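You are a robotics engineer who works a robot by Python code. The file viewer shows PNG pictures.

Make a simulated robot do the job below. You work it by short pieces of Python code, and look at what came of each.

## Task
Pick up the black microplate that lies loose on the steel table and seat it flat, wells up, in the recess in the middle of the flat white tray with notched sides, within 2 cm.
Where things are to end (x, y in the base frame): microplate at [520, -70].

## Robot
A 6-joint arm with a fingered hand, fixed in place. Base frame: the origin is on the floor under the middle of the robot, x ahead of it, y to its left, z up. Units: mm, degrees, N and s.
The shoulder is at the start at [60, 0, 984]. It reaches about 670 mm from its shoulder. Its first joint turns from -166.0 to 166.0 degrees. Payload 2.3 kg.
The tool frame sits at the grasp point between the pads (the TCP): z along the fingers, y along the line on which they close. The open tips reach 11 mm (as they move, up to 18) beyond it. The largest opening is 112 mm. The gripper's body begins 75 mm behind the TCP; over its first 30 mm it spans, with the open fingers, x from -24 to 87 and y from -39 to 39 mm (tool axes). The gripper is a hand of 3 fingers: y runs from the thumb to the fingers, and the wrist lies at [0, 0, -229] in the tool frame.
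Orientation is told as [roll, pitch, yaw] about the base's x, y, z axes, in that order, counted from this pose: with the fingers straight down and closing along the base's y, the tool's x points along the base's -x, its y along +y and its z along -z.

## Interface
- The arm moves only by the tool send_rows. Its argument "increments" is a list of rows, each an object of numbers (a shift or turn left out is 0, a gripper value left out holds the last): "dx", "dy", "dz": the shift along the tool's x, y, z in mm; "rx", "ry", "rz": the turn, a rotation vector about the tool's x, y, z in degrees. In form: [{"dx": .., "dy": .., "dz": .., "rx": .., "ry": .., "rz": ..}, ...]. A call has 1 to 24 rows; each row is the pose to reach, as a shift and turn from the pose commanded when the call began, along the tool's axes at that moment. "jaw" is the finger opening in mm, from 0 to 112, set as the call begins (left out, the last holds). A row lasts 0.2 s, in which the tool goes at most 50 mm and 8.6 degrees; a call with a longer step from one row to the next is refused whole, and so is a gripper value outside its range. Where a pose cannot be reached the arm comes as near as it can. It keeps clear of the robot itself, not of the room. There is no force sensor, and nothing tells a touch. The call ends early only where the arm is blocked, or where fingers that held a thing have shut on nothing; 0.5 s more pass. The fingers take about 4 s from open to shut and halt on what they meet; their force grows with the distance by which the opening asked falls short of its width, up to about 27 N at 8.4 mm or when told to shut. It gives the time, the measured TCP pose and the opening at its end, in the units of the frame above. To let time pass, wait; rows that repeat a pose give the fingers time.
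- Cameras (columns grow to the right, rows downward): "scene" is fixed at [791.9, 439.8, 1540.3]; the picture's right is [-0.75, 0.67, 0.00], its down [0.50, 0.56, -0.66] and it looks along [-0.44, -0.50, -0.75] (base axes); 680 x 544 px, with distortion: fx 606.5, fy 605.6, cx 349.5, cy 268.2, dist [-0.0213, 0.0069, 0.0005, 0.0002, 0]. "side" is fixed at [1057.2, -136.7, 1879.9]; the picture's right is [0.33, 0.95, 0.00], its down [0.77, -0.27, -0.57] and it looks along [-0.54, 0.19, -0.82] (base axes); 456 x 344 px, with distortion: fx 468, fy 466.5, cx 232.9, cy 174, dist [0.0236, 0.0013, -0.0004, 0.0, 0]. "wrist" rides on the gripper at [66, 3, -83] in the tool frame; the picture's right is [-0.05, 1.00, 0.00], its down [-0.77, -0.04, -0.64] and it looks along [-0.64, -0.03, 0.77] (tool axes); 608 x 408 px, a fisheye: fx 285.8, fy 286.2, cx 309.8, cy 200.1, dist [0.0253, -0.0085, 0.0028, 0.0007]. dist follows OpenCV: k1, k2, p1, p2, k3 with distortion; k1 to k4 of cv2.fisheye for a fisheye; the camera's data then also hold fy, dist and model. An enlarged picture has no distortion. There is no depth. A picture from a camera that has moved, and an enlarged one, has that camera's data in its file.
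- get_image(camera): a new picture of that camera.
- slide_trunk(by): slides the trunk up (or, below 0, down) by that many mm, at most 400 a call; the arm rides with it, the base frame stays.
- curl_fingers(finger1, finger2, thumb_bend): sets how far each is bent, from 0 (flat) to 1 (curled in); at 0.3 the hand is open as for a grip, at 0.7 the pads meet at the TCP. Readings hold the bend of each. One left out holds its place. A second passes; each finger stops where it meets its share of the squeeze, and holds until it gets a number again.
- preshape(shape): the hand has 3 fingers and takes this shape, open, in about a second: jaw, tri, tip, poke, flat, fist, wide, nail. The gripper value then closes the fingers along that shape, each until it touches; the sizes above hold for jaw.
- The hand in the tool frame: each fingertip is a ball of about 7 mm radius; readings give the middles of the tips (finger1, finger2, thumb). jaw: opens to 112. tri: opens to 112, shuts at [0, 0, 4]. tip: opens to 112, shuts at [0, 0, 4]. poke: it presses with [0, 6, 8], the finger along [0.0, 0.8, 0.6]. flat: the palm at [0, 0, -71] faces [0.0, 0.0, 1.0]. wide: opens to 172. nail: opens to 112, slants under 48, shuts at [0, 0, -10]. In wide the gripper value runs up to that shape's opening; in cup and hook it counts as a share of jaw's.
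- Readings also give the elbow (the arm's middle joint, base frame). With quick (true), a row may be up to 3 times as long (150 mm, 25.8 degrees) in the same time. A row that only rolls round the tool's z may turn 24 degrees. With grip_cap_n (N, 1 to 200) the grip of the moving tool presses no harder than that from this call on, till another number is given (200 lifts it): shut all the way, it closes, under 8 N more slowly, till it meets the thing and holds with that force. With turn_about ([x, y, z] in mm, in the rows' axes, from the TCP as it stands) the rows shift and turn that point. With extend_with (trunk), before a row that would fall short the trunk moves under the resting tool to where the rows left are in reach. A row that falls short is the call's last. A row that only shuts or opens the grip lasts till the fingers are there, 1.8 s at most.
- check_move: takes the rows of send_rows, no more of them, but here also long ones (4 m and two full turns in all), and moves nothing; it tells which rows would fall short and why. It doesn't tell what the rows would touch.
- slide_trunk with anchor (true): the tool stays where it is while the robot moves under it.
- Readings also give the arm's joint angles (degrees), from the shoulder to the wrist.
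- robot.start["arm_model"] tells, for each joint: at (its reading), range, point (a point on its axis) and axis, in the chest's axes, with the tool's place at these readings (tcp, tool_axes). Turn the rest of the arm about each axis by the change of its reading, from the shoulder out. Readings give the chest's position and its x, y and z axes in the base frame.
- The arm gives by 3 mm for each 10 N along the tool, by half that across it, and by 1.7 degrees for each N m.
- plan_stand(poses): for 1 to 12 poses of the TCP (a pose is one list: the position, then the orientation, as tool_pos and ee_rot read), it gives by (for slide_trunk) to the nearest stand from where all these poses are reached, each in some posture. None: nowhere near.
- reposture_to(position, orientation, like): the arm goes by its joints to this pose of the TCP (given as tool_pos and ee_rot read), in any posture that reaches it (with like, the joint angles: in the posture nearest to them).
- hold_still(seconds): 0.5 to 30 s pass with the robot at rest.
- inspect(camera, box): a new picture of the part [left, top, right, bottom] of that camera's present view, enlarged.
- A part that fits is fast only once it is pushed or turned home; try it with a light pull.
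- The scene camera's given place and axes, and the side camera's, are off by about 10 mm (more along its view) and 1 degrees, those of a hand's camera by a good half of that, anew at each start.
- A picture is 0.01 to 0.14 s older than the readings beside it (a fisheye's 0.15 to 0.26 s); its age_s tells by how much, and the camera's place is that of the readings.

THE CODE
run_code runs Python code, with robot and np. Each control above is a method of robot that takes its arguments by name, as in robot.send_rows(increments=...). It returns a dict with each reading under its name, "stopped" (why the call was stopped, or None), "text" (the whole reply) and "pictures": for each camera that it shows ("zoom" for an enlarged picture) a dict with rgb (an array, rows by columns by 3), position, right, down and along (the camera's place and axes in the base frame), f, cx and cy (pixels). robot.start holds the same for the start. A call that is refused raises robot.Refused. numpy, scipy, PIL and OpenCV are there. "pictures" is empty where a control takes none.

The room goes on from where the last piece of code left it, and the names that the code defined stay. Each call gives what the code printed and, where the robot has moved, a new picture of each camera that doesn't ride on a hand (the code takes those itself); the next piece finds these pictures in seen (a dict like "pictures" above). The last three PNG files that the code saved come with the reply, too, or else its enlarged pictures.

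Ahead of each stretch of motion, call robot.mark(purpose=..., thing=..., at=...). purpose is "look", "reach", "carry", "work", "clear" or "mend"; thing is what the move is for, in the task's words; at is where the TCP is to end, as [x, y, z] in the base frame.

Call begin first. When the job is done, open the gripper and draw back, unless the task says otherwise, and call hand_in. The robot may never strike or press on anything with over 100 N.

Request:
begin()

```text
The code runs in /workdir/runs/start0.
time_s: 0.0
tool_pos: [356.3, 82.2, 1055.9]
ee_rot: [-0.1, 0.0, -0.1]
gripper_width: 111.7
shape: jaw
bend: [0.3, 0.3, 0.3]
fingertips: [[9.6, 62.0, 5.1], [-10.0, 61.9, 4.3], [0.2, -62.8, 4.1]]
joint angles: [-15.1, 24.0, 0.0, 44.9, -57.2, 144.3, -132.1]
elbow: [176.8, 31.7, 1180.7]
trunk travel left (down, up): [-339.0, 251.0]
chest position: [-0.6, 1.4, 983.9]
chest axes: [[1.0, -0.0002, 0.0004], [0.0002, 1.0, -0.0014], [-0.0004, 0.0014, 1.0]]
at 0 s; pictures: scene, side
```

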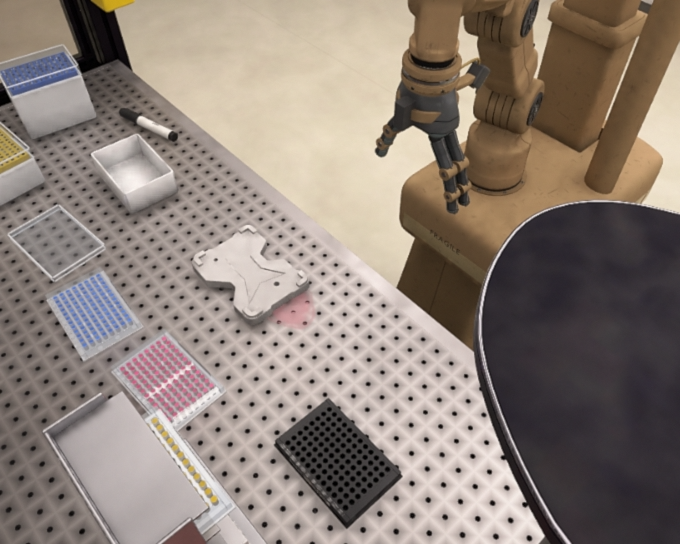

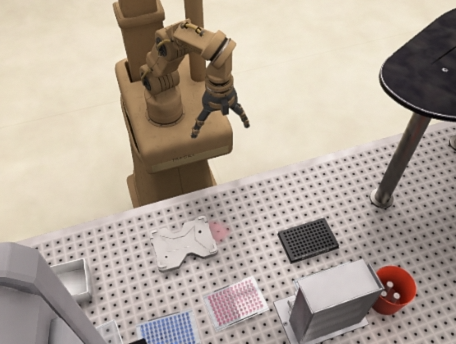

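```python
print(robot.start.keys())
for k,v in robot.start.items():
    if k!='pictures': print(k, v)
for k,p in robot.start['pictures'].items():
    print(k,{a:b for a,b in p.items() if a!='rgb'})
from PIL import Image
z1=robot.inspect(camera='scene',box=[260,385,420,535])['pictures']['zoom']
z2=robot.inspect(camera='scene',box=[180,210,330,340])['pictures']['zoom']
w0=robot.get_image(camera='wrist')['pictures']['wrist']
Image.fromarray(z1['rgb']).save('z1.png');Image.fromarray(z2['rgb']).save('z2.png');Image.fromarray(w0['rgb']).save('w0.png')
for p in (z1,z2,w0): print(p['rgb'].shape,{a:b for a,b in p.items() if a!='rgb'})
```

```text
dict_keys(['stopped', 'text', 'time_s', 'tool_pos', 'ee_rot', 'gripper_width', 'shape', 'bend', 'fingertips', 'joint angles', 'elbow', 'trunk travel left (down, up)', 'chest position', 'chest axes', 'pictures', 'arm_model'])
stopped None
text time_s: 0.0
tool_pos: [356.3, 82.2, 1055.9]
ee_rot: [-0.1, 0.0, -0.1]
gripper_width: 111.7
shape: jaw
bend: [0.3, 0.3, 0.3]
fingertips: [[9.6, 62.0, 5.1], [-10.0, 61.9, 4.3], [0.2, -62.8, 4.1]]
joint angles: [-15.1, 24.0, 0.0, 44.9, -57.2, 144.3, -132.1]
elbow: [176.8, 31.7, 1180.7]
trunk travel left (down, up): [-339.0, 251.0]
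chest position: [-0.6, 1.4, 983.9]
chest axes: [[1.0, -0.0002, 0.0004], [0.0002, 1.0, -0.0014], [-0.0004, 0.0014, 1.0]]
time_s 0.0
tool_pos [356.3, 82.2, 1055.9]
ee_rot [-0.1, 0.0, -0.1]
gripper_width 111.7
shape jaw
bend [0.3, 0.3, 0.3]
fingertips [[9.6, 62.0, 5.1], [-10.0, 61.9, 4.3], [0.2, -62.8, 4.1]]
joint angles [-15.1, 24.0, 0.0, 44.9, -57.2, 144.3, -132.1]
elbow [176.8, 31.7, 1180.7]
trunk travel left (down, up) [-339.0, 251.0]
chest position [-0.6, 1.4, 983.9]
chest axes [[1.0, -0.0002, 0.0004], [0.0002, 1.0, -0.0014], [-0.0004, 0.0014, 1.0]]
arm_model {'at': [-15.11, 24.0, 0.0, 44.92, -57.19, 144.33, -132.08], 'range': [[-164.0, 164.0], [-84.0, 118.0], [0.0, 0.0], [2.0, 147.0], [-164.0, 164.0], [-164.0, 164.0], [-172.0, 172.0]], 'point': [[60.4, -1.2, -141.2], [60.4, -1.4, 0.1], [87.4, 5.8, 62.8], [176.8, 29.7, 196.9], [227.3, 43.3, 249.2], [356.7, 78.2, 300.8], [356.7, 78.3, 230.8]], 'axis': [[-0.0004, 0.0014, -1.0], [-0.2607, 0.9654, 0.0015], [0.0, 0.0, 0.0], [-0.2607, 0.9654, 0.0015], [0.901, 0.2427, 0.3595], [0.5807, 0.6435, -0.4986], [-0.0001, 0.0025, -1.0]], 'slides': [False, False, False, False, False, False, False], 'tcp': [356.7, 78.7, 72.1], 'tool_axes': [[-1.0, 0.0007, 0.0001], [0.0007, 1.0, 0.0025], [-0.0001, 0.0025, -1.0]]}
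scene {'position': array([ 791.9,  439.8, 1540.3]), 'right': array([-0.7469,  0.665 ,  0.    ]), 'down': array([ 0.4979,  0.5592, -0.6629]), 'along': array([-0.4408, -0.4951, -0.7487]), 'f': 606.5, 'cx': 349.5, 'cy': 268.2, 'fy': 605.6, 'dist': array([-0.0213,  0.0069,  0.0005,  0.0002,  0.    ]), 'model': 'radial', 'age_s': 0.045}
wrist {'position': array([ 288.8,   84.2, 1140.8]), 'right': array([ 4.61e-02,  9.99e-01, -7.00e-04]), 'down': array([ 0.77  , -0.0351,  0.6371]), 'along': array([ 0.6363, -0.0299, -0.7708]), 'f': 285.8, 'cx': 309.8, 'cy': 200.1, 'fy': 286.2, 'dist': array([ 0.0253, -0.0085,  0.0028,  0.0007]), 'model': 'fisheye', 'age_s': 0.188}
side {'position': array([1057.2, -136.7, 1879.9]), 'right': array([0.3259, 0.9454, 0.    ]), 'down': array([ 0.7742, -0.2669, -0.5739]), 'along': array([-0.5426,  0.187 , -0.8189]), 'f': 468.0, 'cx': 232.9, 'cy': 174.0, 'fy': 466.5, 'dist': array([ 0.0236,  0.0013, -0.0004,  0.    ,  0.    ]), 'model': 'radial', 'age_s': 0.094}
(545, 680, 3) {'position': array([ 791.9,  439.8, 1540.3]), 'right': array([-0.7469,  0.665 ,  0.    ]), 'down': array([ 0.4979,  0.5592, -0.6629]), 'along': array([-0.4408, -0.4951, -0.7487]), 'f': 2187.4, 'cx': 374.4, 'cy': -422.1, 'age_s': 0.045}
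(545, 680, 3) {'position': array([ 791.9,  439.8, 1540.3]), 'right': array([-0.7469,  0.665 ,  0.    ]), 'down': array([ 0.4979,  0.5592, -0.6629]), 'along': array([-0.4408, -0.4951, -0.7487]), 'f': 2534.9, 'cx': 735.5, 'cy': 244.1, 'age_s': 0.045}
(408, 608, 3) {'position': array([ 288.8,   84.2, 1140.8]), 'right': array([ 4.61e-02,  9.99e-01, -7.00e-04]), 'down': array([ 0.77  , -0.0351,  0.6371]), 'along': array([ 0.6363, -0.0299, -0.7708]), 'f': 285.8, 'cx': 309.8, 'cy': 200.1, 'fy': 286.2, 'dist': array([ 0.0253, -0.0085,  0.0028,  0.0007]), 'model': 'fisheye', 'age_s': 0.188}
at 0 s; pictures: z1.png, z2.png, w0.png
```

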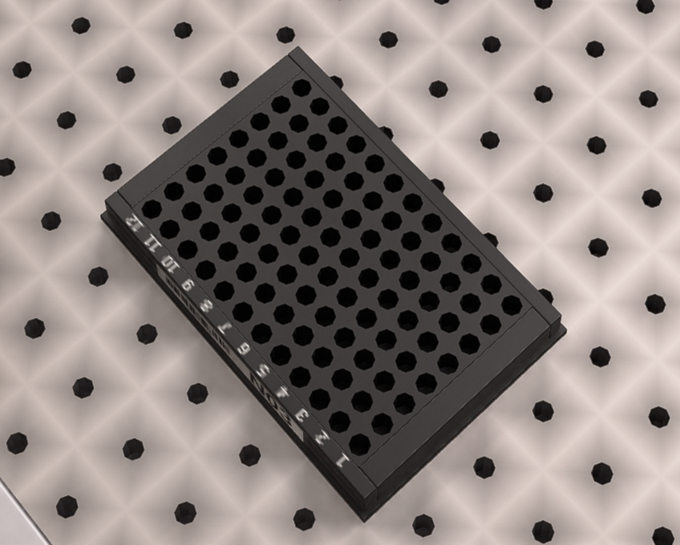

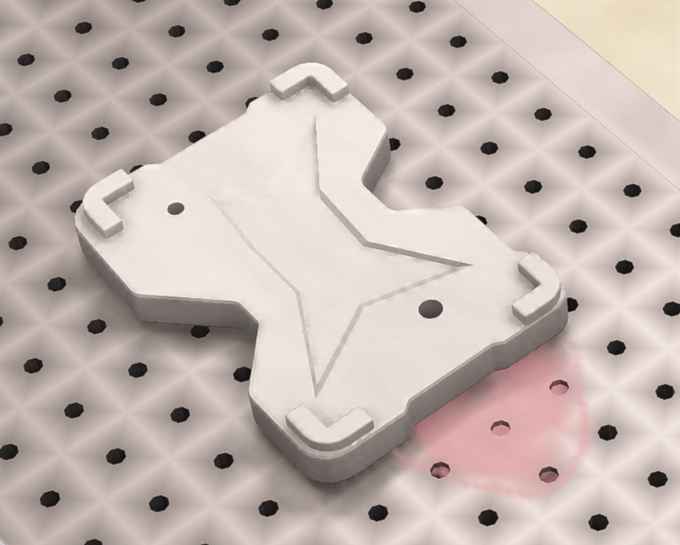

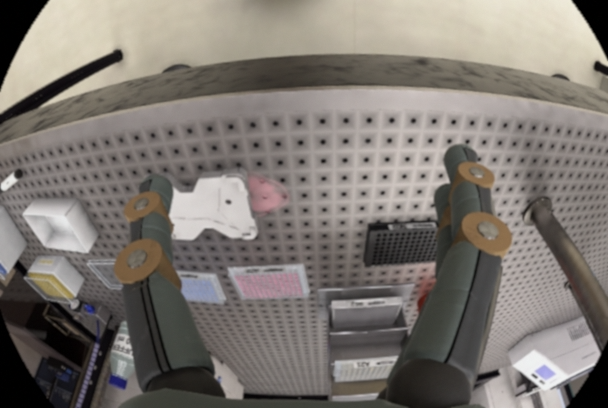

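```python
z3=robot.inspect(camera='side',box=[270,210,348,270])['pictures']['zoom']
z4=robot.inspect(camera='side',box=[143,208,231,276])['pictures']['zoom']
z5=robot.inspect(camera='wrist',box=[150,155,290,260])['pictures']['zoom']
Image.fromarray(z3['rgb']).save('z3.png');Image.fromarray(z4['rgb']).save('z4.png');Image.fromarray(z5['rgb']).save('z5.png')
for p in (z3,z4,z5): print(p['rgb'].shape,{a:b for a,b in p.items() if a!='rgb'})
```

```text
(347, 456, 3) {'position': array([1057.2, -136.7, 1879.9]), 'right': array([0.3259, 0.9454, 0.    ]), 'down': array([ 0.7742, -0.2669, -0.5739]), 'along': array([-0.5426,  0.187 , -0.8189]), 'f': 2700.0, 'cx': -210.4, 'cy': -208.3, 'age_s': 0.094}
(347, 456, 3) {'position': array([1057.2, -136.7, 1879.9]), 'right': array([0.3259, 0.9454, 0.    ]), 'down': array([ 0.7742, -0.2669, -0.5739]), 'along': array([-0.5426,  0.187 , -0.8189]), 'f': 2381.6, 'cx': 461.2, 'cy': -173.7, 'age_s': 0.094}
(608, 608, 3) {'position': array([ 288.8,   84.2, 1140.8]), 'right': array([ 4.61e-02,  9.99e-01, -7.00e-04]), 'down': array([ 0.77  , -0.0351,  0.6371]), 'along': array([ 0.6363, -0.0299, -0.7708]), 'f': 1084.3, 'cx': 682.9, 'cy': 271.6, 'age_s': 0.188}
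at 0 s; pictures: z3.png, z4.png, z5.png
```

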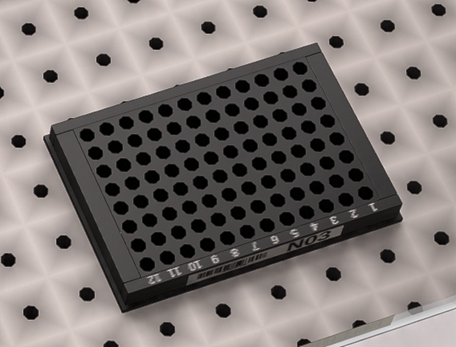

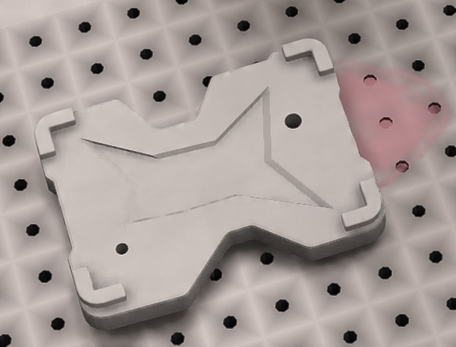

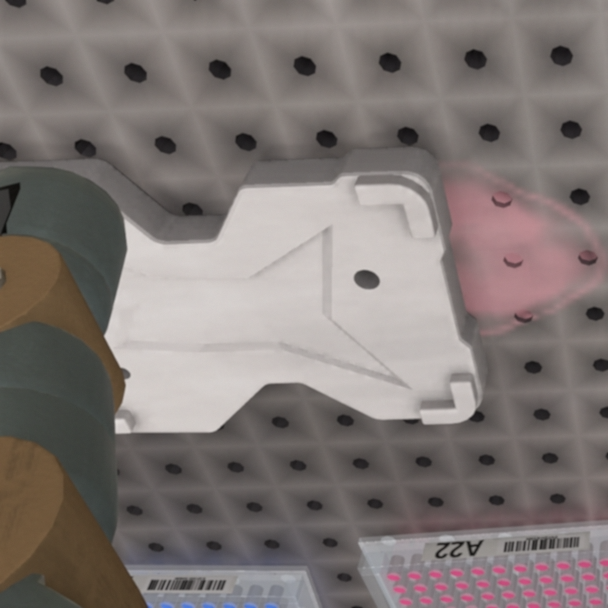

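```python
import cv2
def ray(p,u,v):
    if p.get('model')=='fisheye':
        K=np.array([[p['f'],0,p['cx']],[0,p['fy'],p['cy']],[0,0,1]])
        x,y=cv2.fisheye.undistortPoints(np.array([[[u,v]]],float),K,np.array(p['dist'],float))[0,0]
    elif p.get('model')=='radial':
        K=np.array([[p['f'],0,p['cx']],[0,p['fy'],p['cy']],[0,0,1]])
        x,y=cv2.undistortPoints(np.array([[[u,v]]],float),K,np.array(p['dist'],float))[0,0]
    else:
        x=(u-p['cx'])/p['f'];y=(v-p['cy'])/p['f']
    d=x*np.array(p['right'])+y*np.array(p['down'])+np.array(p['along'])
    return np.array(p['position'],float),d/np.linalg.norm(d)
def tri(*obs):
    A=np.zeros((3,3));b=np.zeros(3);R=[]
    for p,u,v in obs:
        o,d=ray(p,u,v);M=np.eye(3)-np.outer(d,d);A+=M;b+=M@o;R.append((o,M))
    X=np.linalg.solve(A,b)
    return X.round(1),[round(float(np.linalg.norm(M@(X-o))),1) for o,M in R]
def onz(p,u,v,z):
    o,d=ray(p,u,v);return o+d*(z-o[2])/d[2]
print('plate top corners')
for a,b in [((298,46),(50,124)),((561,315),(318,43)),((376,497),(402,201)),((105,201),(128,294))]:
    print(tri((z1,*a),(z3,*b)))
print('wells')
for a,b in [((301,88),(87,135)),((511,305),(300,68)),((359,444),(365,193)),((152,209),(147,264))]:
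    print(tri((z1,*a),(z3,*b)))
print('tray')
print(tri((z2,430,309),(z4,293,121)),tri((z2,430,309),(z4,293,121),(z5,367,279)),tri((z2,430,309),(z5,367,279)))
print(tri((z2,176,208),(z4,122,248)))
print('holes')
for a,b,c in [((559,386),(370,79),(501,199)),((500,428),(386,122),(513,261)),((548,474),(434,107),(588,257)),((440,469),(402,166),(524,316))]:
    print(tri((z2,*a),(z4,*b)),tri((z2,*a),(z4,*b),(z5,*c)))
```

```text
plate top corners
(array([571. , 142.1, 866.9]), [11.6, 11.6])
(array([569.2, 268.4, 861.4]), [12.0, 12.0])
(array([648.3, 270.1, 855.5]), [11.2, 11.2])
(array([653.5, 142.5, 864.6]), [10.8, 10.8])
wells
(array([580.6, 154.9, 866.6]), [11.7, 11.7])
(array([578.5, 255.5, 861.6]), [11.6, 11.6])
(array([642. , 255.6, 859.6]), [10.6, 10.6])
(array([643.8, 155.1, 864.9]), [10.9, 10.9])
tray
(array([514. , -39.2, 878.8]), [13.0, 13.0]) (array([511.6, -36.5, 872.7]), [15.1, 12.3, 7.7]) (array([502.9, -30.8, 885.4]), [7.6, 7.6])
(array([ 553.3, -132.5,  882.1]), [12.7, 12.7])
holes
(array([495. ,   4.7, 862. ]), [13.3, 13.3]) (array([492.6,   8. , 857.1]), [14.9, 13.1, 7.9])
(array([520. ,   4.7, 861. ]), [12.9, 12.9]) (array([518.3,   8.2, 857. ]), [14.5, 12.6, 7.8])
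(array([519.3,  29.4, 859.9]), [12.8, 12.8]) (array([517.8,  33.4, 856.8]), [14.2, 12.8, 8.2])
(array([544.8,   4.5, 860.4]), [12.8, 12.8]) (array([543.4,   8.2, 856.9]), [14.4, 12.5, 8.0])
at 0 s; pictures: none, as the robot has not moved
```

```python
from scipy.optimize import least_squares
from scipy.spatial.transform import Rotation as Rot
from scipy import ndimage as ndi
def blobs(p,amin=25,amax=2500,thr=0.5):
    g=p['rgb'].astype(float).mean(2)
    bg=ndi.median_filter(g[::2,::2],size=31)
    bg=cv2.resize(bg,(g.shape[1],g.shape[0]))
    m=(g<thr*bg)&(bg>70)
    lab,n=ndi.label(m);out=[]
    for i,s in enumerate(ndi.find_objects(lab)):
        mm=ndi.binary_fill_holes(lab[s]==i+1);a=mm.sum()
        if a<amin or a>amax: continue
        if s[0].start==0 or s[1].start==0 or s[0].stop==g.shape[0] or s[1].stop==g.shape[1]: continue
        ys,xs=np.nonzero(mm);C=np.cov(xs,ys);e=np.linalg.eigvalsh(C)
        if e[0]<=0 or e[1]/e[0]>5: continue
        if a/(4*np.pi*np.sqrt(e[0]*e[1]))<0.93: continue
        out.append((xs.mean()+s[1].start,ys.mean()+s[0].start,a))
    return np.array(out).reshape(-1,3)
def camR(p):
    M=np.array([p['right'],p['down'],p['along']],float).T
    U,S,Vt=np.linalg.svd(M);return U@Vt
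def collect(cam,boxes,**kw):
    pts=[]
    for b in boxes:
        p=robot.inspect(camera=cam,box=list(b))['pictures']['zoom']
        B=blobs(p,**kw)
        for u,v,a in B: pts.append(((u-p['cx'])/p['f'],(v-p['cy'])/p['f'],np.sqrt(a/np.pi)/p['f']))
    return np.array(pts),p
sc_pts,scp=collect('scene',[(x,y,x+170,y+136) for x in range(0,500,150) for y in range(48,410,120)])
sd_pts,sdp=collect('side',[(x,y,x+96,y+72) for x in range(90,361,90) for y in range(144,273,64)])
wr_pts,wrp=collect('wrist',[(x,y,x+100,y+100) for x in range(160,400,70) for y in (105,175)])
print(len(sc_pts),len(sd_pts),len(wr_pts))
def toplane(pts,R,o,z):
    d=(R@np.c_[pts[:,:2],np.ones(len(pts))].T).T
    return o+d*((z-o[2])/d[:,2])[:,None]
def fitgrid(pts,p,anchor,z0=857,pitch=25.):
    # camera pose in the table frame (origin at the anchor hole)
    R=camR(p);o=np.array(p['position'],float)-anchor
    for rad in (40,60,100,160,250,400,700,700):
        P=toplane(pts,R,o,0);G=np.round(P/pitch)*pitch
        ok=(np.linalg.norm(P,axis=1)<rad)&(np.linalg.norm(P-G,axis=1)<(4 if rad<150 else 2 if rad<500 else 1))
        R0,o0=R.copy(),o.copy()
        def res(x):
            Rr=Rot.from_rotvec(x[:3]).as_matrix()@R0
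            Q=(G[ok]-o0-x[3:])@Rr
            return np.r_[((Q[:,:2]/Q[:,2:]-pts[ok,:2])*2000).ravel(),x[:3]*20,x[3:]/50]
        s=least_squares(res,np.zeros(6),loss='soft_l1');R=Rot.from_rotvec(s.x[:3]).as_matrix()@R0;o=o0+s.x[3:]
    P=toplane(pts,R,o,0)
    print(ok.sum(),len(pts),'rms mm',np.sqrt(((P-G)[ok]**2).sum(1).mean()).round(3))
    return R,o,G[ok],pts[ok]
cams={}
for n,pts,p,zz,uv in (('scene',sc_pts,scp,z2,(500,428)),('side',sd_pts,sdp,z4,(386,122)),('wrist',wr_pts,wrp,z5,(513,261))):
    R,o,G,q=fitgrid(pts,p,onz(zz,*uv,857))
    cams[n]=(R,o,G,q,p)
    Rbt=camR(p)@R.T; t=np.array(p['position'])-Rbt@o
    print(n,'table in base',Rot.from_matrix(Rbt).as_rotvec(degrees=True).round(2),t.round(1),'cam in table',o.round(1), 'pos-only', (np.array(p['position'])-o).round(1))
Image.fromarray(w0['rgb']).save('w0.png')
```

```text
471 560 261
455 471 rms mm 0.158
scene table in base [-1.05  0.82  0.45] [512.6   9.8 876.7] cam in table [272.9 415.6 675.3] pos-only [519.   24.2 865. ]
490 560 rms mm 0.133
side table in base [-0.53 -0.42  0.21] [529.2   6.4 850.6] cam in table [ 535.1 -154.6 1024. ] pos-only [522.1  17.9 855.9]
188 261 rms mm 0.128
wrist table in base [ 0.04  0.09 -0.07] [513.3  16.9 859.6] cam in table [-225.    67.3  280.8] pos-only [513.8  16.9 860. ]
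at 0 s; pictures: w0.png
```

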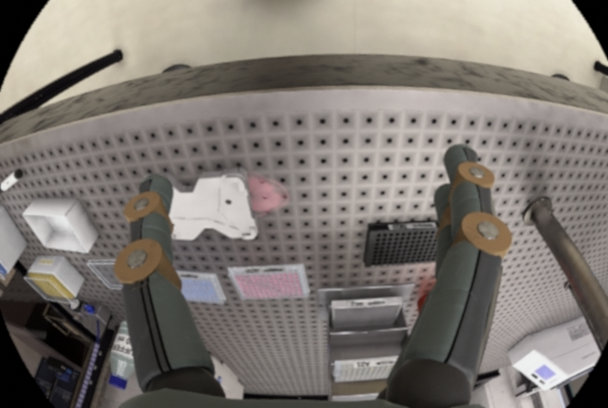

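```python
def T(p,n):
    R,o=cams[n][:2];q=dict(p);q['position']=o;q['right'],q['down'],q['along']=R.T;return q
Z1,Z2,Z3,Z4,Z5=T(z1,'scene'),T(z2,'scene'),T(z3,'side'),T(z4,'side'),T(z5,'wrist')
print('plate top corners')
for a,b in [((298,46),(50,124)),((561,315),(318,43)),((376,497),(402,201)),((105,201),(128,294))]:
    print(tri((Z1,*a),(Z3,*b)))
print('wells')
for a,b in [((301,88),(87,135)),((511,305),(300,68)),((359,444),(365,193)),((152,209),(147,264))]:
    print(tri((Z1,*a),(Z3,*b)))
print('bottom',[onz(Z1,*a,0).round(1) for a in [(101,220),(364,522),(567,333)]],[onz(Z3,*a,0).round(1) for a in [(42,141),(123,312),(403,221)]])
print('tray')
print(tri((Z2,430,309),(Z4,293,121)),tri((Z2,430,309),(Z4,293,121),(Z5,367,279)))
print(tri((Z2,176,208),(Z4,122,248)))
def proj(p,X):
    X=np.atleast_2d(X).astype(float);Q=(X-p['position'])@np.array([p['right'],p['down'],p['along']]).T
    if p.get('model')=='fisheye':
        r=np.hypot(Q[:,0],Q[:,1]);th=np.arctan2(r,Q[:,2]);k=p['dist']
        td=th*(1+k[0]*th**2+k[1]*th**4+k[2]*th**6+k[3]*th**8)
        return np.c_[p['cx']+p['f']*td*Q[:,0]/r,p['cy']+p['fy']*td*Q[:,1]/r]
    return np.c_[p['cx']+p['f']*Q[:,0]/Q[:,2],p['cy']+p['f']*Q[:,1]/Q[:,2]]
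def ortho(p,x0,x1,y0,y1,z,s=5):
    # rows: x grows downward, cols: y grows right
    xs=x0+np.arange(int((x1-x0)*s))/s;ys=y0+np.arange(int((y1-y0)*s))/s
    X,Y=np.meshgrid(xs,ys,indexing='ij');uv=proj(p,np.c_[X.ravel(),Y.ravel(),np.full(X.size,z)]).astype(np.float32)
    return cv2.remap(p['rgb'],uv[:,0].reshape(X.shape),uv[:,1].reshape(X.shape),cv2.INTER_CUBIC)
Image.fromarray(z2['rgb']).resize((1360,1090),Image.BICUBIC).save('a.png')
Image.fromarray(z4['rgb']).resize((1368,1041),Image.BICUBIC).save('b.png')
Image.fromarray(z1['rgb']).resize((1360,1090),Image.BICUBIC).point(lambda v:int(255*(v/255)**0.6)).save('c.png')
```

```text
plate top corners
(array([ 53.8, 137. ,  13.9]), [0.3, 0.3])
(array([ 54.7, 261.2,  14.7]), [0.3, 0.3])
(array([133. , 262.5,  11.2]), [0.7, 0.7])
(array([135.8, 137.2,  13.4]), [0.2, 0.2])
wells
(array([ 63.7, 149.6,  14.3]), [0.0, 0.0])
(array([ 63.7, 248.6,  14.6]), [0.1, 0.1])
(array([126.5, 248.4,  14.4]), [0.1, 0.1])
(array([126.4, 149.6,  14.2]), [0.1, 0.1])
bottom [array([137.8, 135.8,   0. ]), array([137.3, 262.6,   0. ]), array([ 52.2, 263. ,   0. ])] [array([ 53.4, 134.6,   0. ]), array([137.4, 135.9,   0. ]), array([137.8, 263.4,   0. ])]
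tray
(array([ -6.8, -43.9,  16. ]), [0.0, 0.0]) (array([ -6.9, -43.9,  15.8]), [0.1, 0.1, 0.1])
(array([  30.9, -137.7,   16.2]), [0.1, 0.1])
at 0 s; pictures: a.png, b.png, c.png
```

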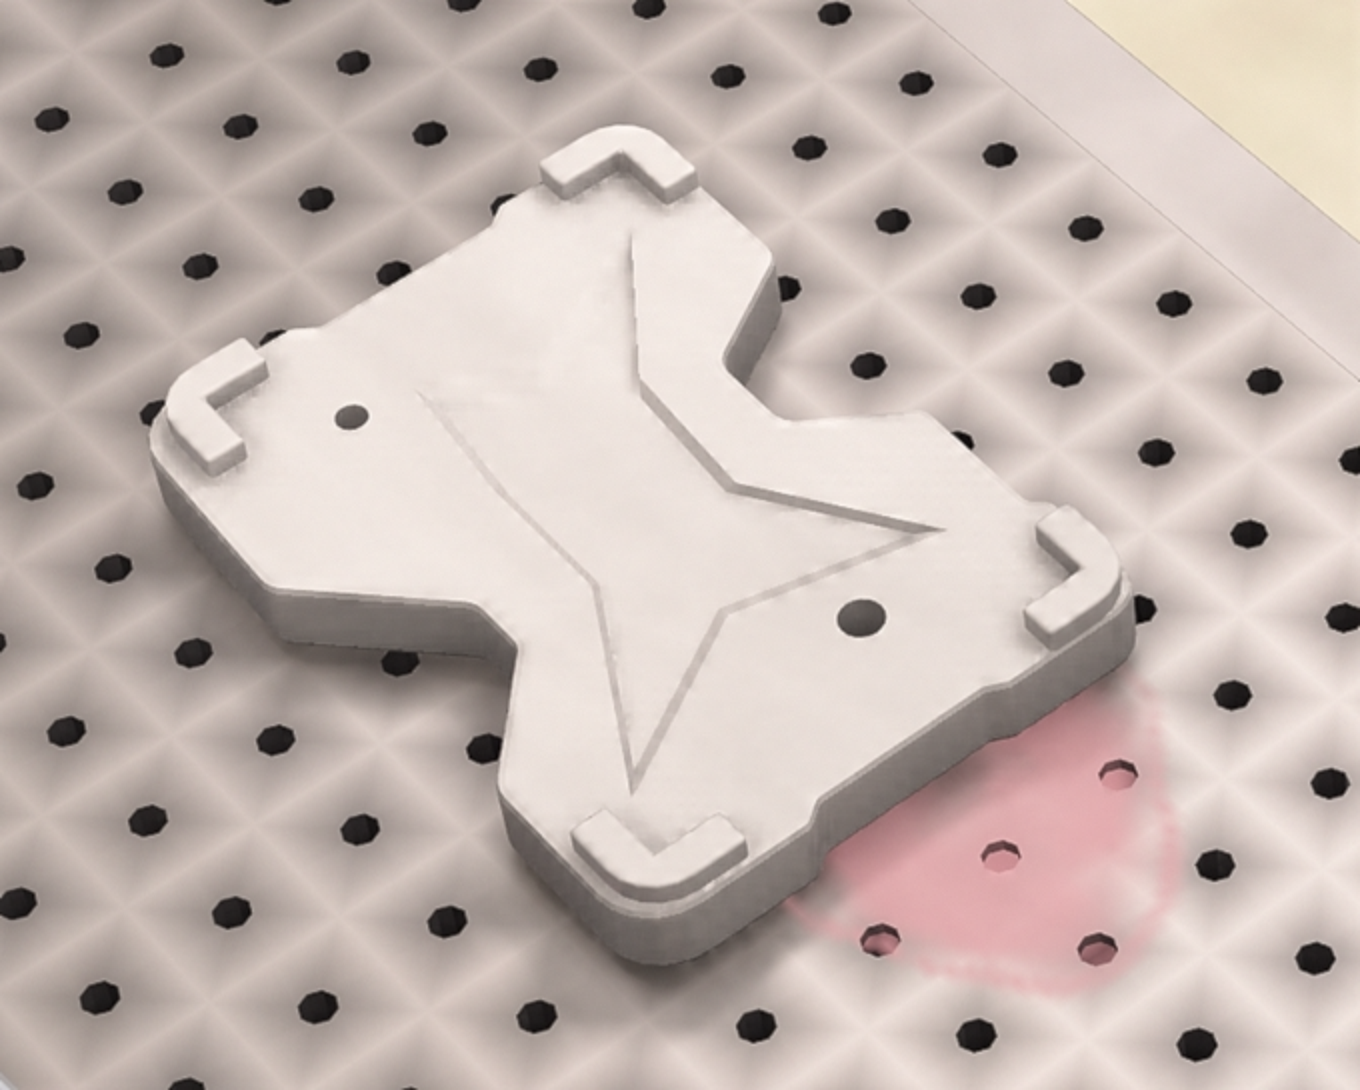

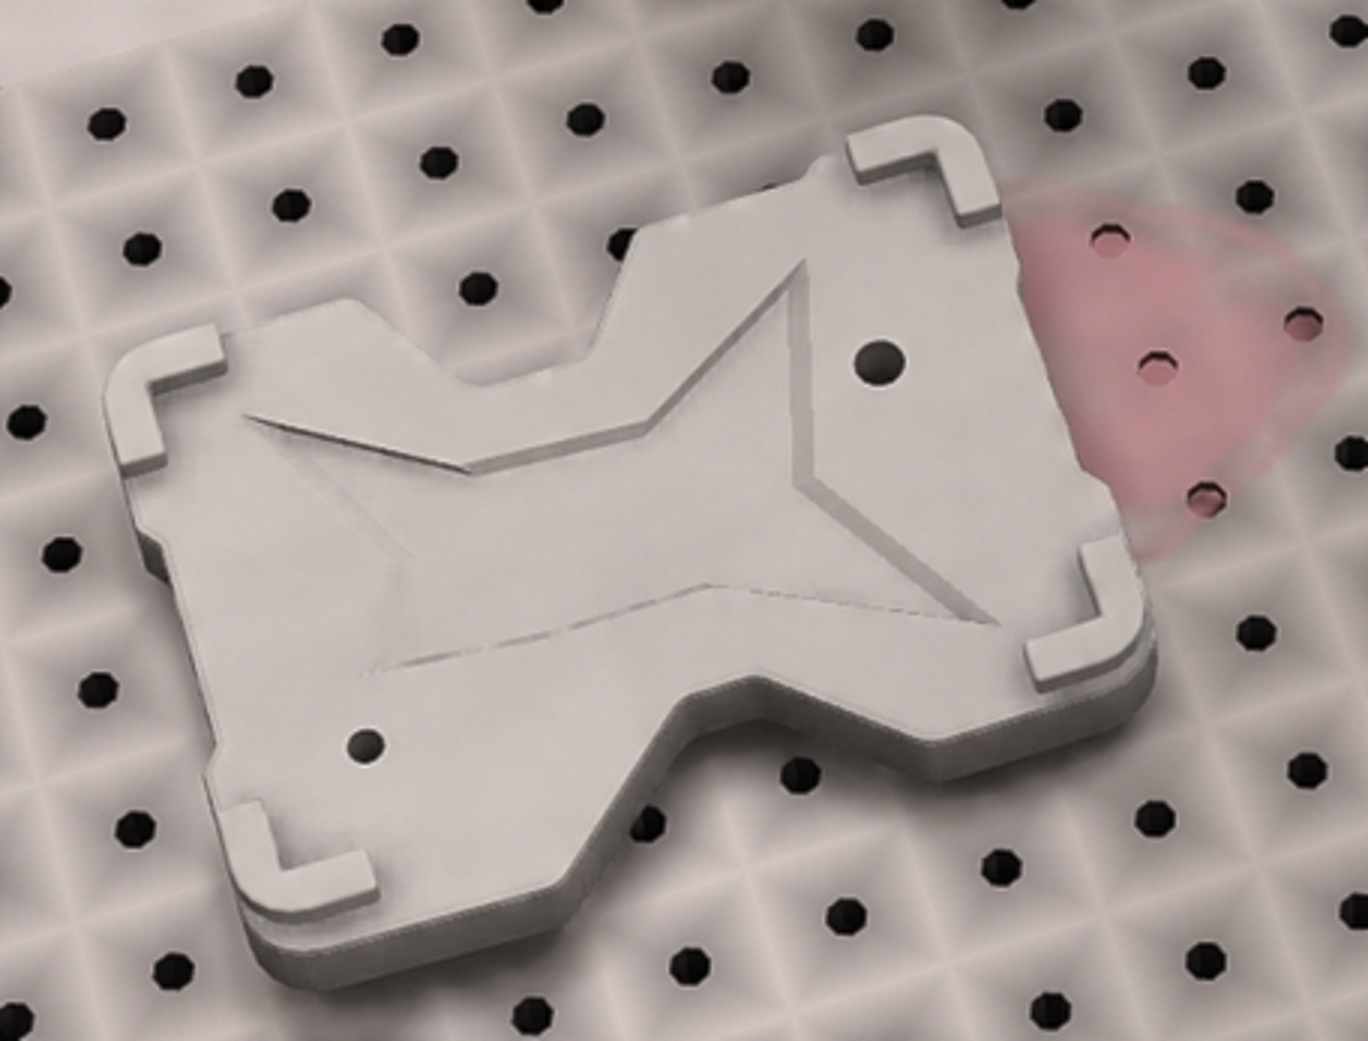

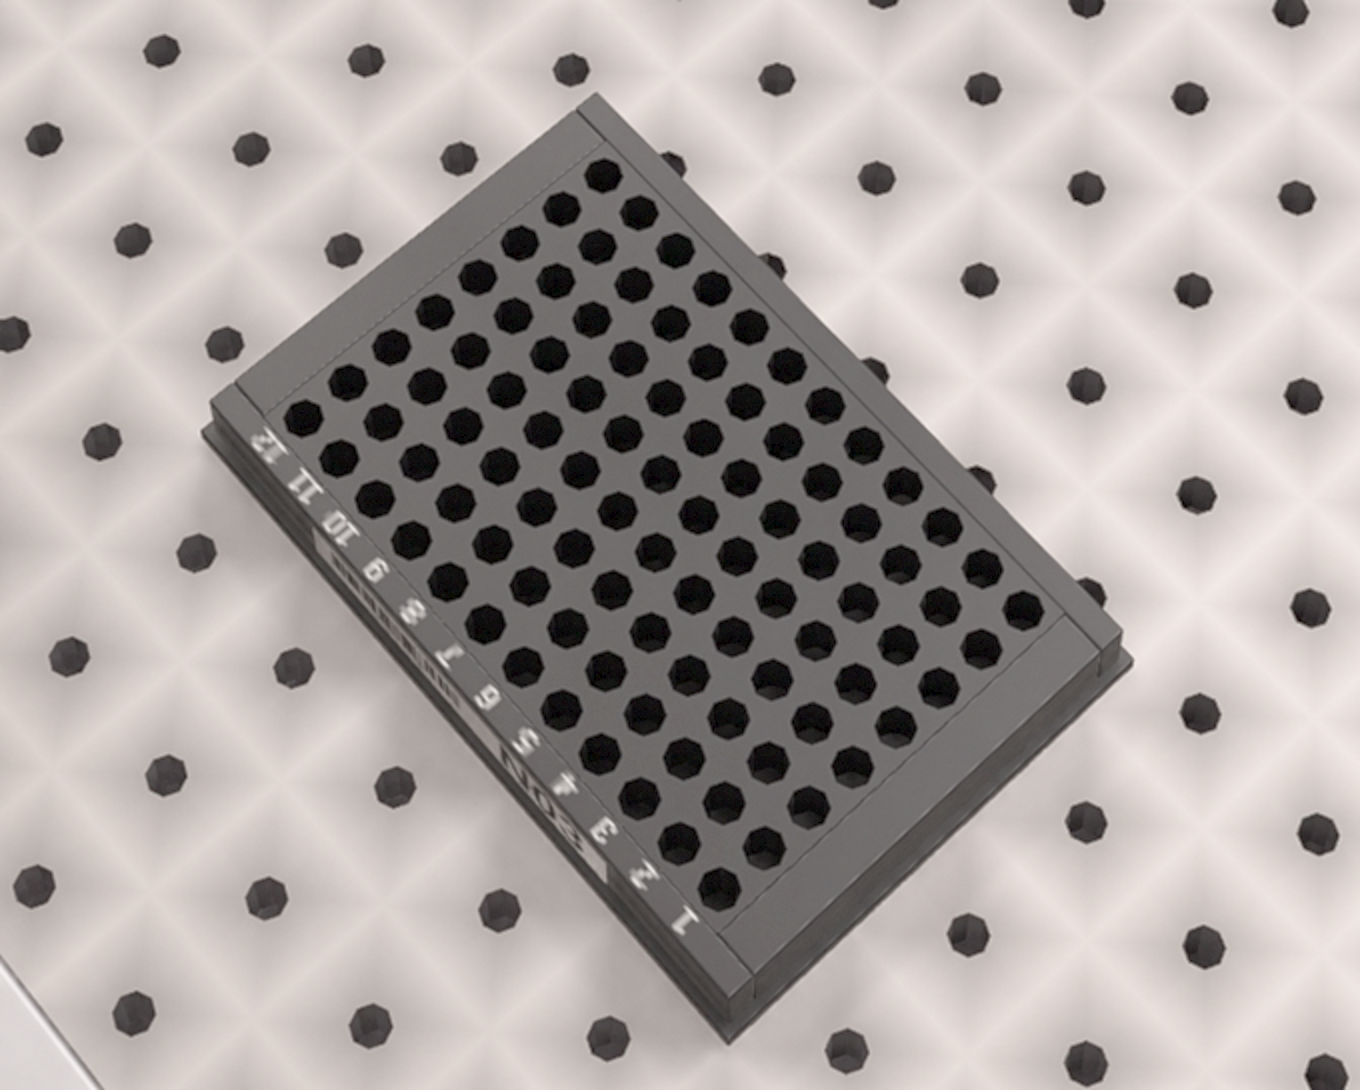

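```python
def A(u,v): return ((u+.5)/2-.5,(v+.5)/2-.5)
def B(u,v): return ((u+.5)/3-.5,(v+.5)/3-.5)
for a,b in [((621,150),(148,388)),((1083,568),(935,149)),((654,856),(1101,616)),((204,400),(283,873))]:
    print(tri((Z2,*A(*a)),(Z4,*B(*b))))
o1=ortho(Z2,-55,70,-175,-5,20,6);o2=ortho(Z4,-55,70,-175,-5,20,6)
Image.fromarray(o1).save('a.png');Image.fromarray(o2).save('b.png')
for yaw in (90,-90):
    print(yaw,robot.plan_stand(poses=[[610,217,872,0,0,yaw],[610,217,950,0,0,yaw],[520,-72,888,0,0,yaw],[520,-72,980,0,0,yaw]])['text'])
print(robot.plan_stand(poses=[[610,217,872,0,0,0],[610,217,950,0,0,0],[520,-72,888,0,0,0],[520,-72,980,0,0,0]])['text'])
zz=robot.inspect(camera='side',box=[230,100,456,344])['pictures']['zoom']
Image.fromarray(zz['rgb']).resize((912,int(912*zz['rgb'].shape[0]/zz['rgb'].shape[1]))).save('c.png');print(zz['rgb'].shape)
```

```text
(array([ -38.7, -155.1,   20. ]), [0.4, 0.4])
(array([-39.1, -24.6,  20.4]), [0.0, 0.0])
(array([ 48.9, -24.8,  20. ]), [0.1, 0.1])
(array([  49. , -155.1,   19.5]), [0.1, 0.1])
90 by: None
-90 by: None
by: None
(347, 456, 3)
at 0 s; pictures: scene, side, a.png, b.png, c.png
```

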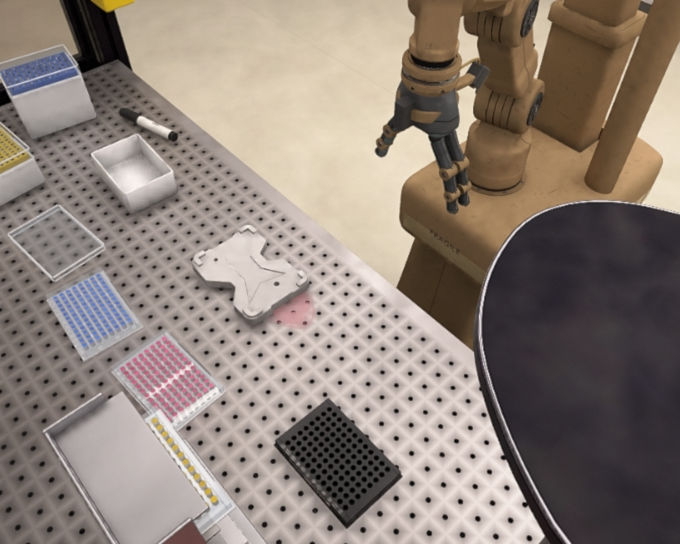

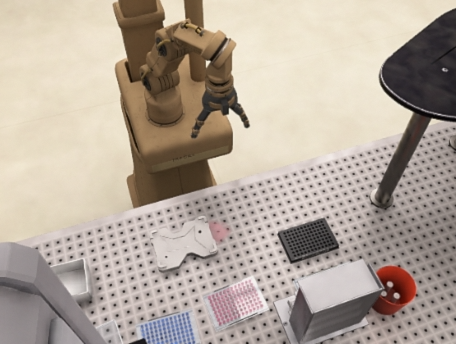

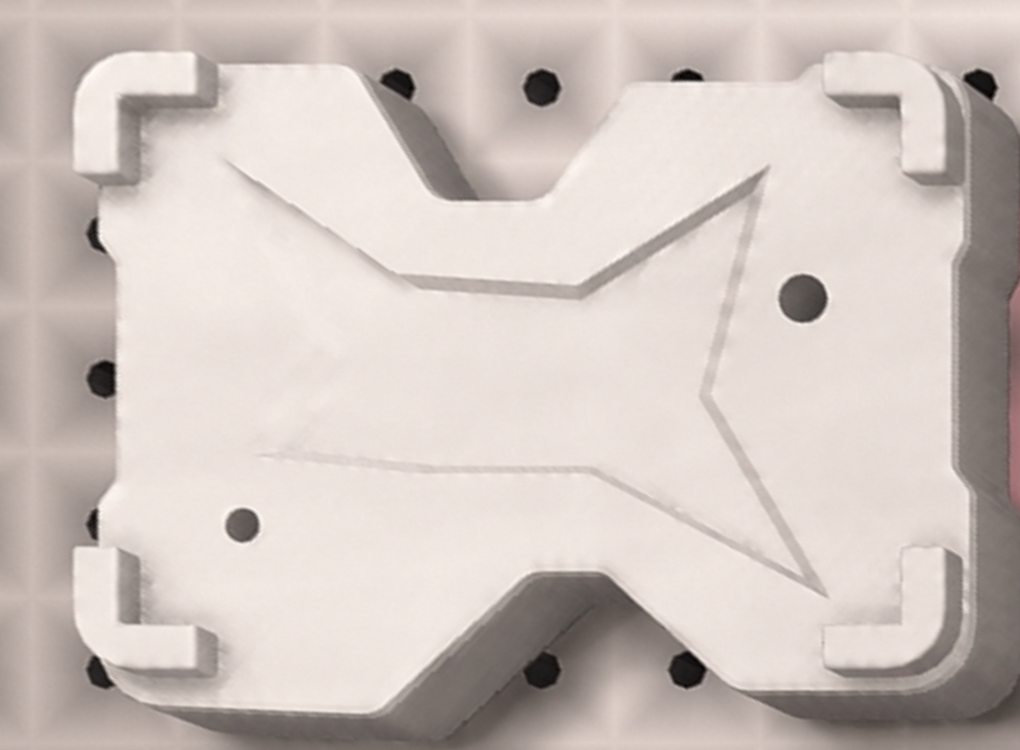

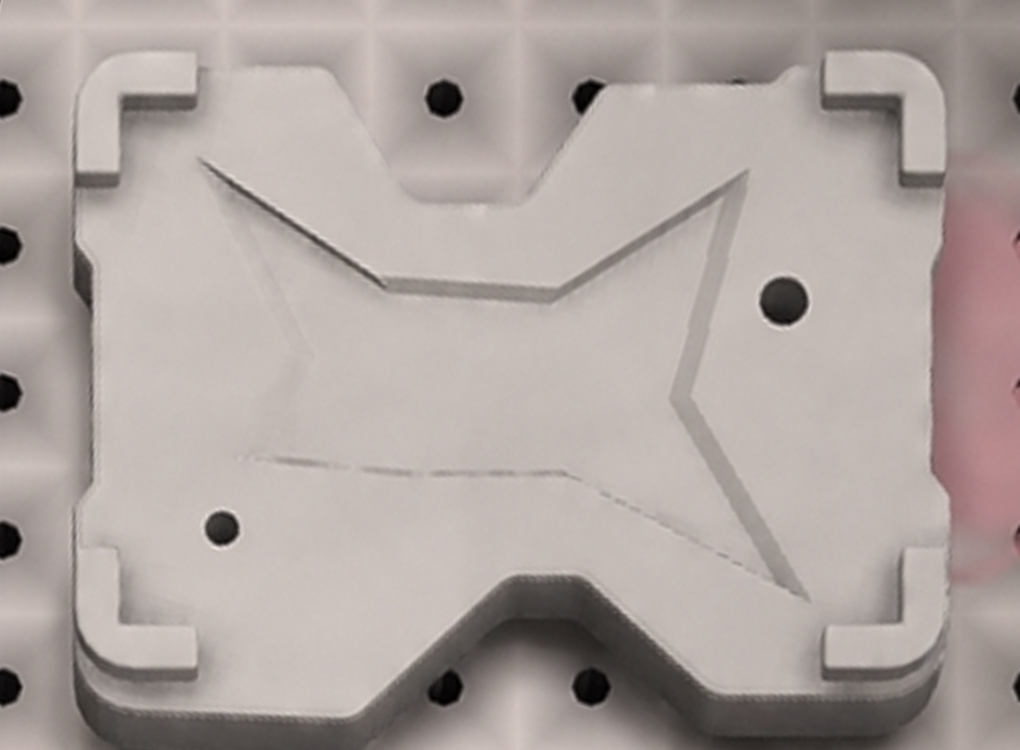

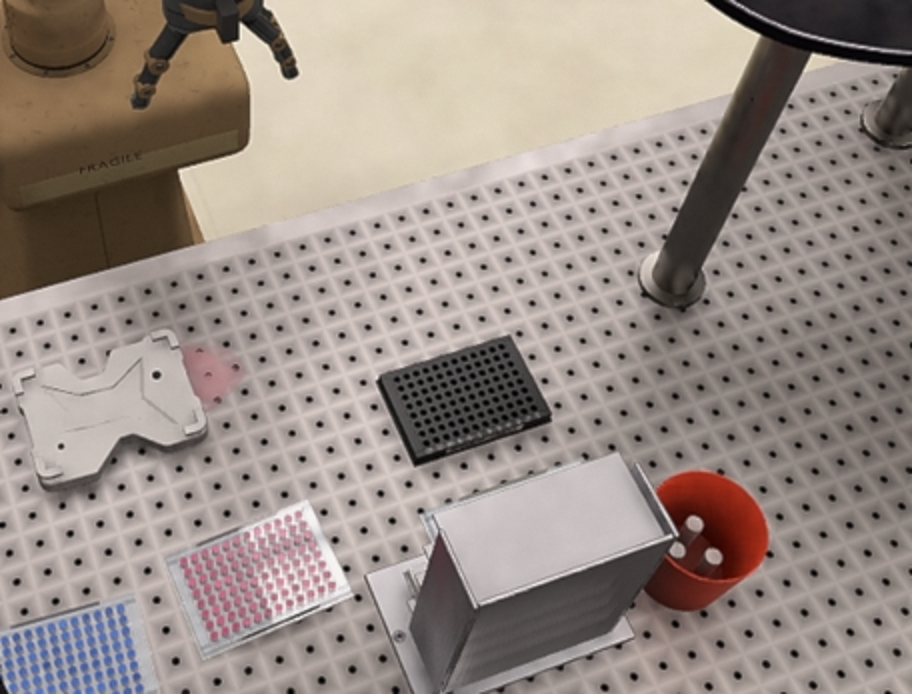

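```python
h1=robot.inspect(camera='side',box=[180,78,260,146])['pictures']['zoom']
h2=robot.inspect(camera='scene',box=[360,60,510,220])['pictures']['zoom']
h3=robot.inspect(camera='wrist',box=[400,125,540,285])['pictures']['zoom']
Image.fromarray(h1['rgb']).resize((1368,1041),Image.BICUBIC).save('a.png')
Image.fromarray(h2['rgb']).resize((1360,1090),Image.BICUBIC).save('b.png')
Image.fromarray(h3['rgb']).save('c.png')
```

```text
at 0 s; pictures: a.png, b.png, c.png
```

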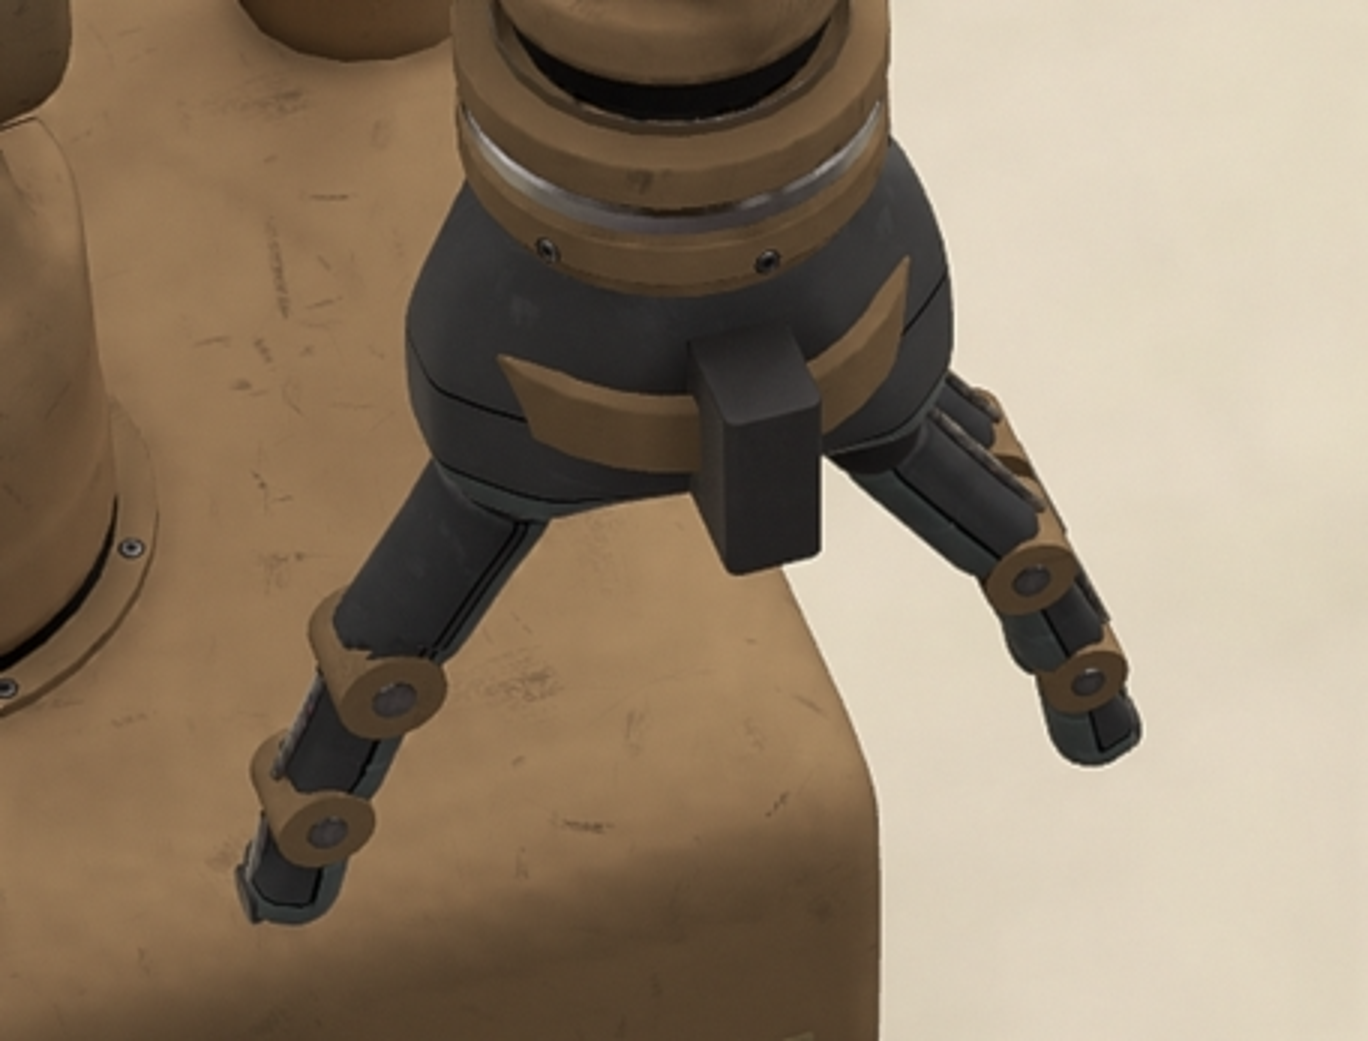

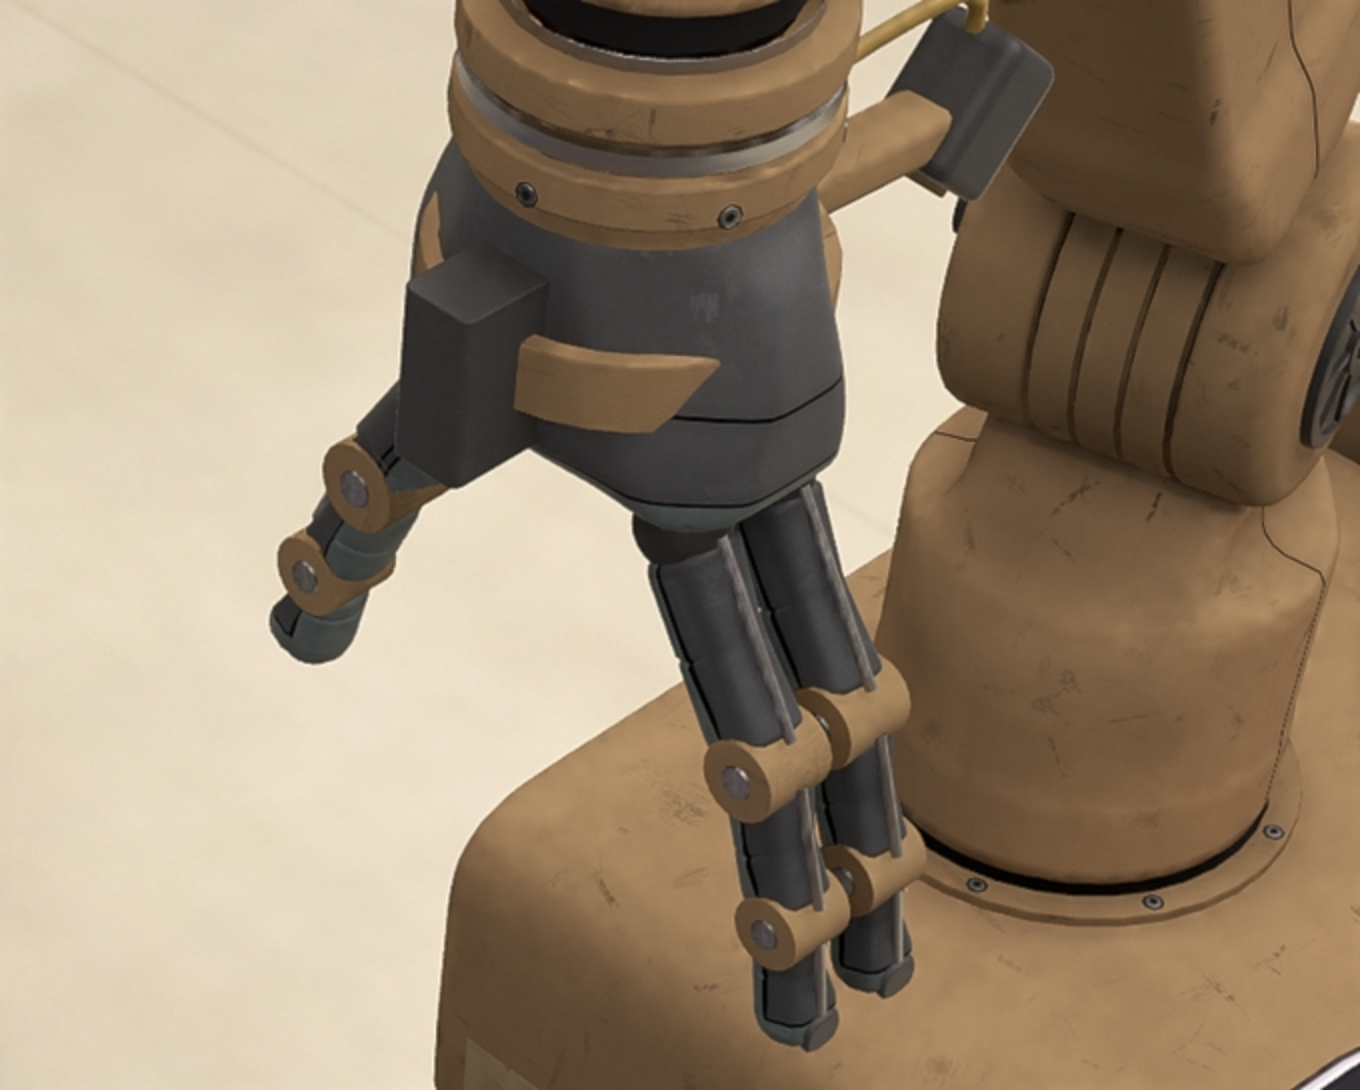

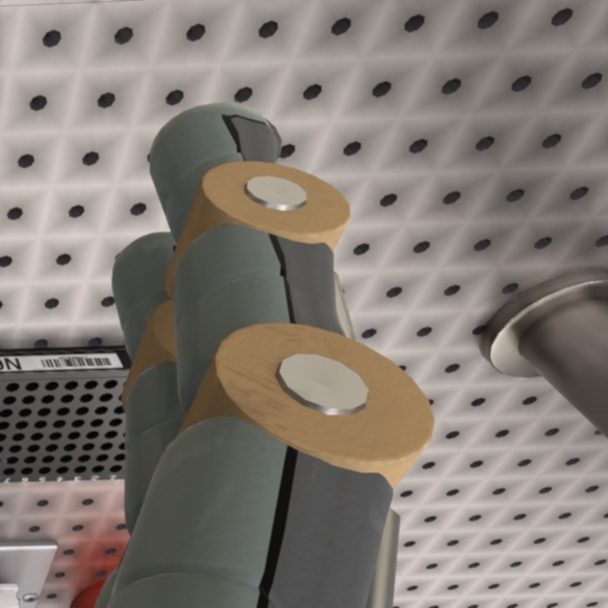

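```python
H1,H2=T(h1,'side'),T(h2,'scene')
R0=np.diag([-1.,1,-1])
def Rof(rpy): return Rot.from_euler('xyz',rpy,degrees=True).as_matrix()@R0
def rpyof(R): return Rot.from_matrix(R@R0.T).as_euler('xyz',degrees=True)
st=robot.start
O=np.array([515,19.9,860.])
for n,a,b in [('th pip',(395,699),(354,488)),('th dip',(327,832),(305,576)),('f2 pip',(1031,579),(735,782)),('f2 dip',(1087,681),(763,934))]:
    X,r=tri((H1,*B(*a)),(H2,*A(*b)));print(n,X,r,'tool',((X+O-st['tool_pos'])@Rof(st['ee_rot'])).round(1))
am=st['arm_model']
def fk(q,chest=st['chest position']):
    R=np.eye(3);t=np.zeros(3)
    for i in range(7):
        a=np.array(am['axis'][i]);
        if not a.any(): continue
        a=a/np.linalg.norm(a);p=np.array(am['point'][i])
        Ri=Rot.from_rotvec(a*np.radians(q[i]-am['at'][i])).as_matrix()
        t=t+R@(p-Ri@p);R=R@Ri
    return R@np.array(am['tcp'])+t+chest,R@np.array(am['tool_axes']).T
idx=[0,1,3,4,5,6]
def ik(P,Rt,q0,chest=st['chest position']):
    lo=np.array([am['range'][i][0] for i in idx]);hi=np.array([am['range'][i][1] for i in idx])
    def f(x):
        q=np.zeros(7);q[idx]=x;p,R=fk(q,chest)
        return np.r_[p-P,Rot.from_matrix(R@Rt.T).as_rotvec()*300]
    s=least_squares(f,np.clip(np.array(q0)[idx],lo+.01,hi-.01),bounds=(lo,hi));q=np.zeros(7);q[idx]=s.x
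    return q,np.linalg.norm(s.fun)
def lean(th,yaw=180,roll=0,yaw2=0):
    return Rot.from_euler('z',yaw2,degrees=True).as_matrix()@Rot.from_euler('x',roll,degrees=True).as_matrix()@Rot.from_euler('y',-th,degrees=True).as_matrix()@Rof([0,0,yaw])
for th in (44,46,48,50,52,55,60):
  for q0 in ([-25,60,0,40,60,60,0],[-25,60,0,40,-60,90,0],[-25,60,0,40,60,-60,0]):
    q,e=ik(np.array([610,219,874.]),lean(th),q0);print(th,q.round(0),round(e,1))
```

```text
th pip [-150.5   14.1  236.2] [0.0, 0.0] tool [ -8.3 -48.3 -40.2]
th dip [-151.4    2.4  209.8] [0.1, 0.1] tool [ -7.4 -59.9 -13.8]
f2 pip [-142.   110.4  236.8] [0.1, 0.1] tool [-16.6  48.1 -41. ]
f2 dip [-142.6  120.3  210. ] [0.0, 0.0] tool [-16.   58.  -14.2]
44 [-29.  76.   0.  16. -42.  59. 113.] 6.4
44 [-29.  76.   0.  16. -42.  59. 113.] 6.4
44 [-29.  70.   0.  28. 164. -52. -33.] 9.3
46 [-30.  76.   0.  16. -43.  58. 115.] 1.8
46 [-30.  76.   0.  16. -43.  58. 115.] 1.8
46 [-30.  72.   0.  24. 164. -53. -33.] 2.9
48 [-30.  70.   0.  29. 159. -49. -30.] 0.0
48 [-30.  70.   0.  29. -47.  49. 125.] 0.0
48 [-30.  70.   0.  29. 159. -49. -30.] 0.0
50 [-30.  67.   0.  38. 151. -43. -24.] 0.0
50 [-30.  67.   0.  38. -52.  42. 134.] 0.0
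50 [-30.  67.   0.  38. 151. -43. -24.] 0.0
52 [-31.  65.   0.  43. 142. -38. -18.] 0.0
52 [-31.  65.   0.  43. -57.  38. 143.] 0.0
52 [-31.  65.   0.  43. 142. -38. -18.] 0.0
55 [-31.  63.   0.  50. 130. -34.  -7.] 0.0
55 [-31.  63.   0.  50. -68.  34. 156.] 0.0
55 [-31.  63.   0.  50. 130. -34.  -7.] 0.0
60 [-32.  62.   0.  57. 108. -32.  15.] 0.0
60 [-32.  63.   0.  54. -83.  33. 172.] 5.0
60 [-32.  62.   0.  57. 108. -32.  15.] 0.0
at 0 s; pictures: none, as the robot has not moved
```

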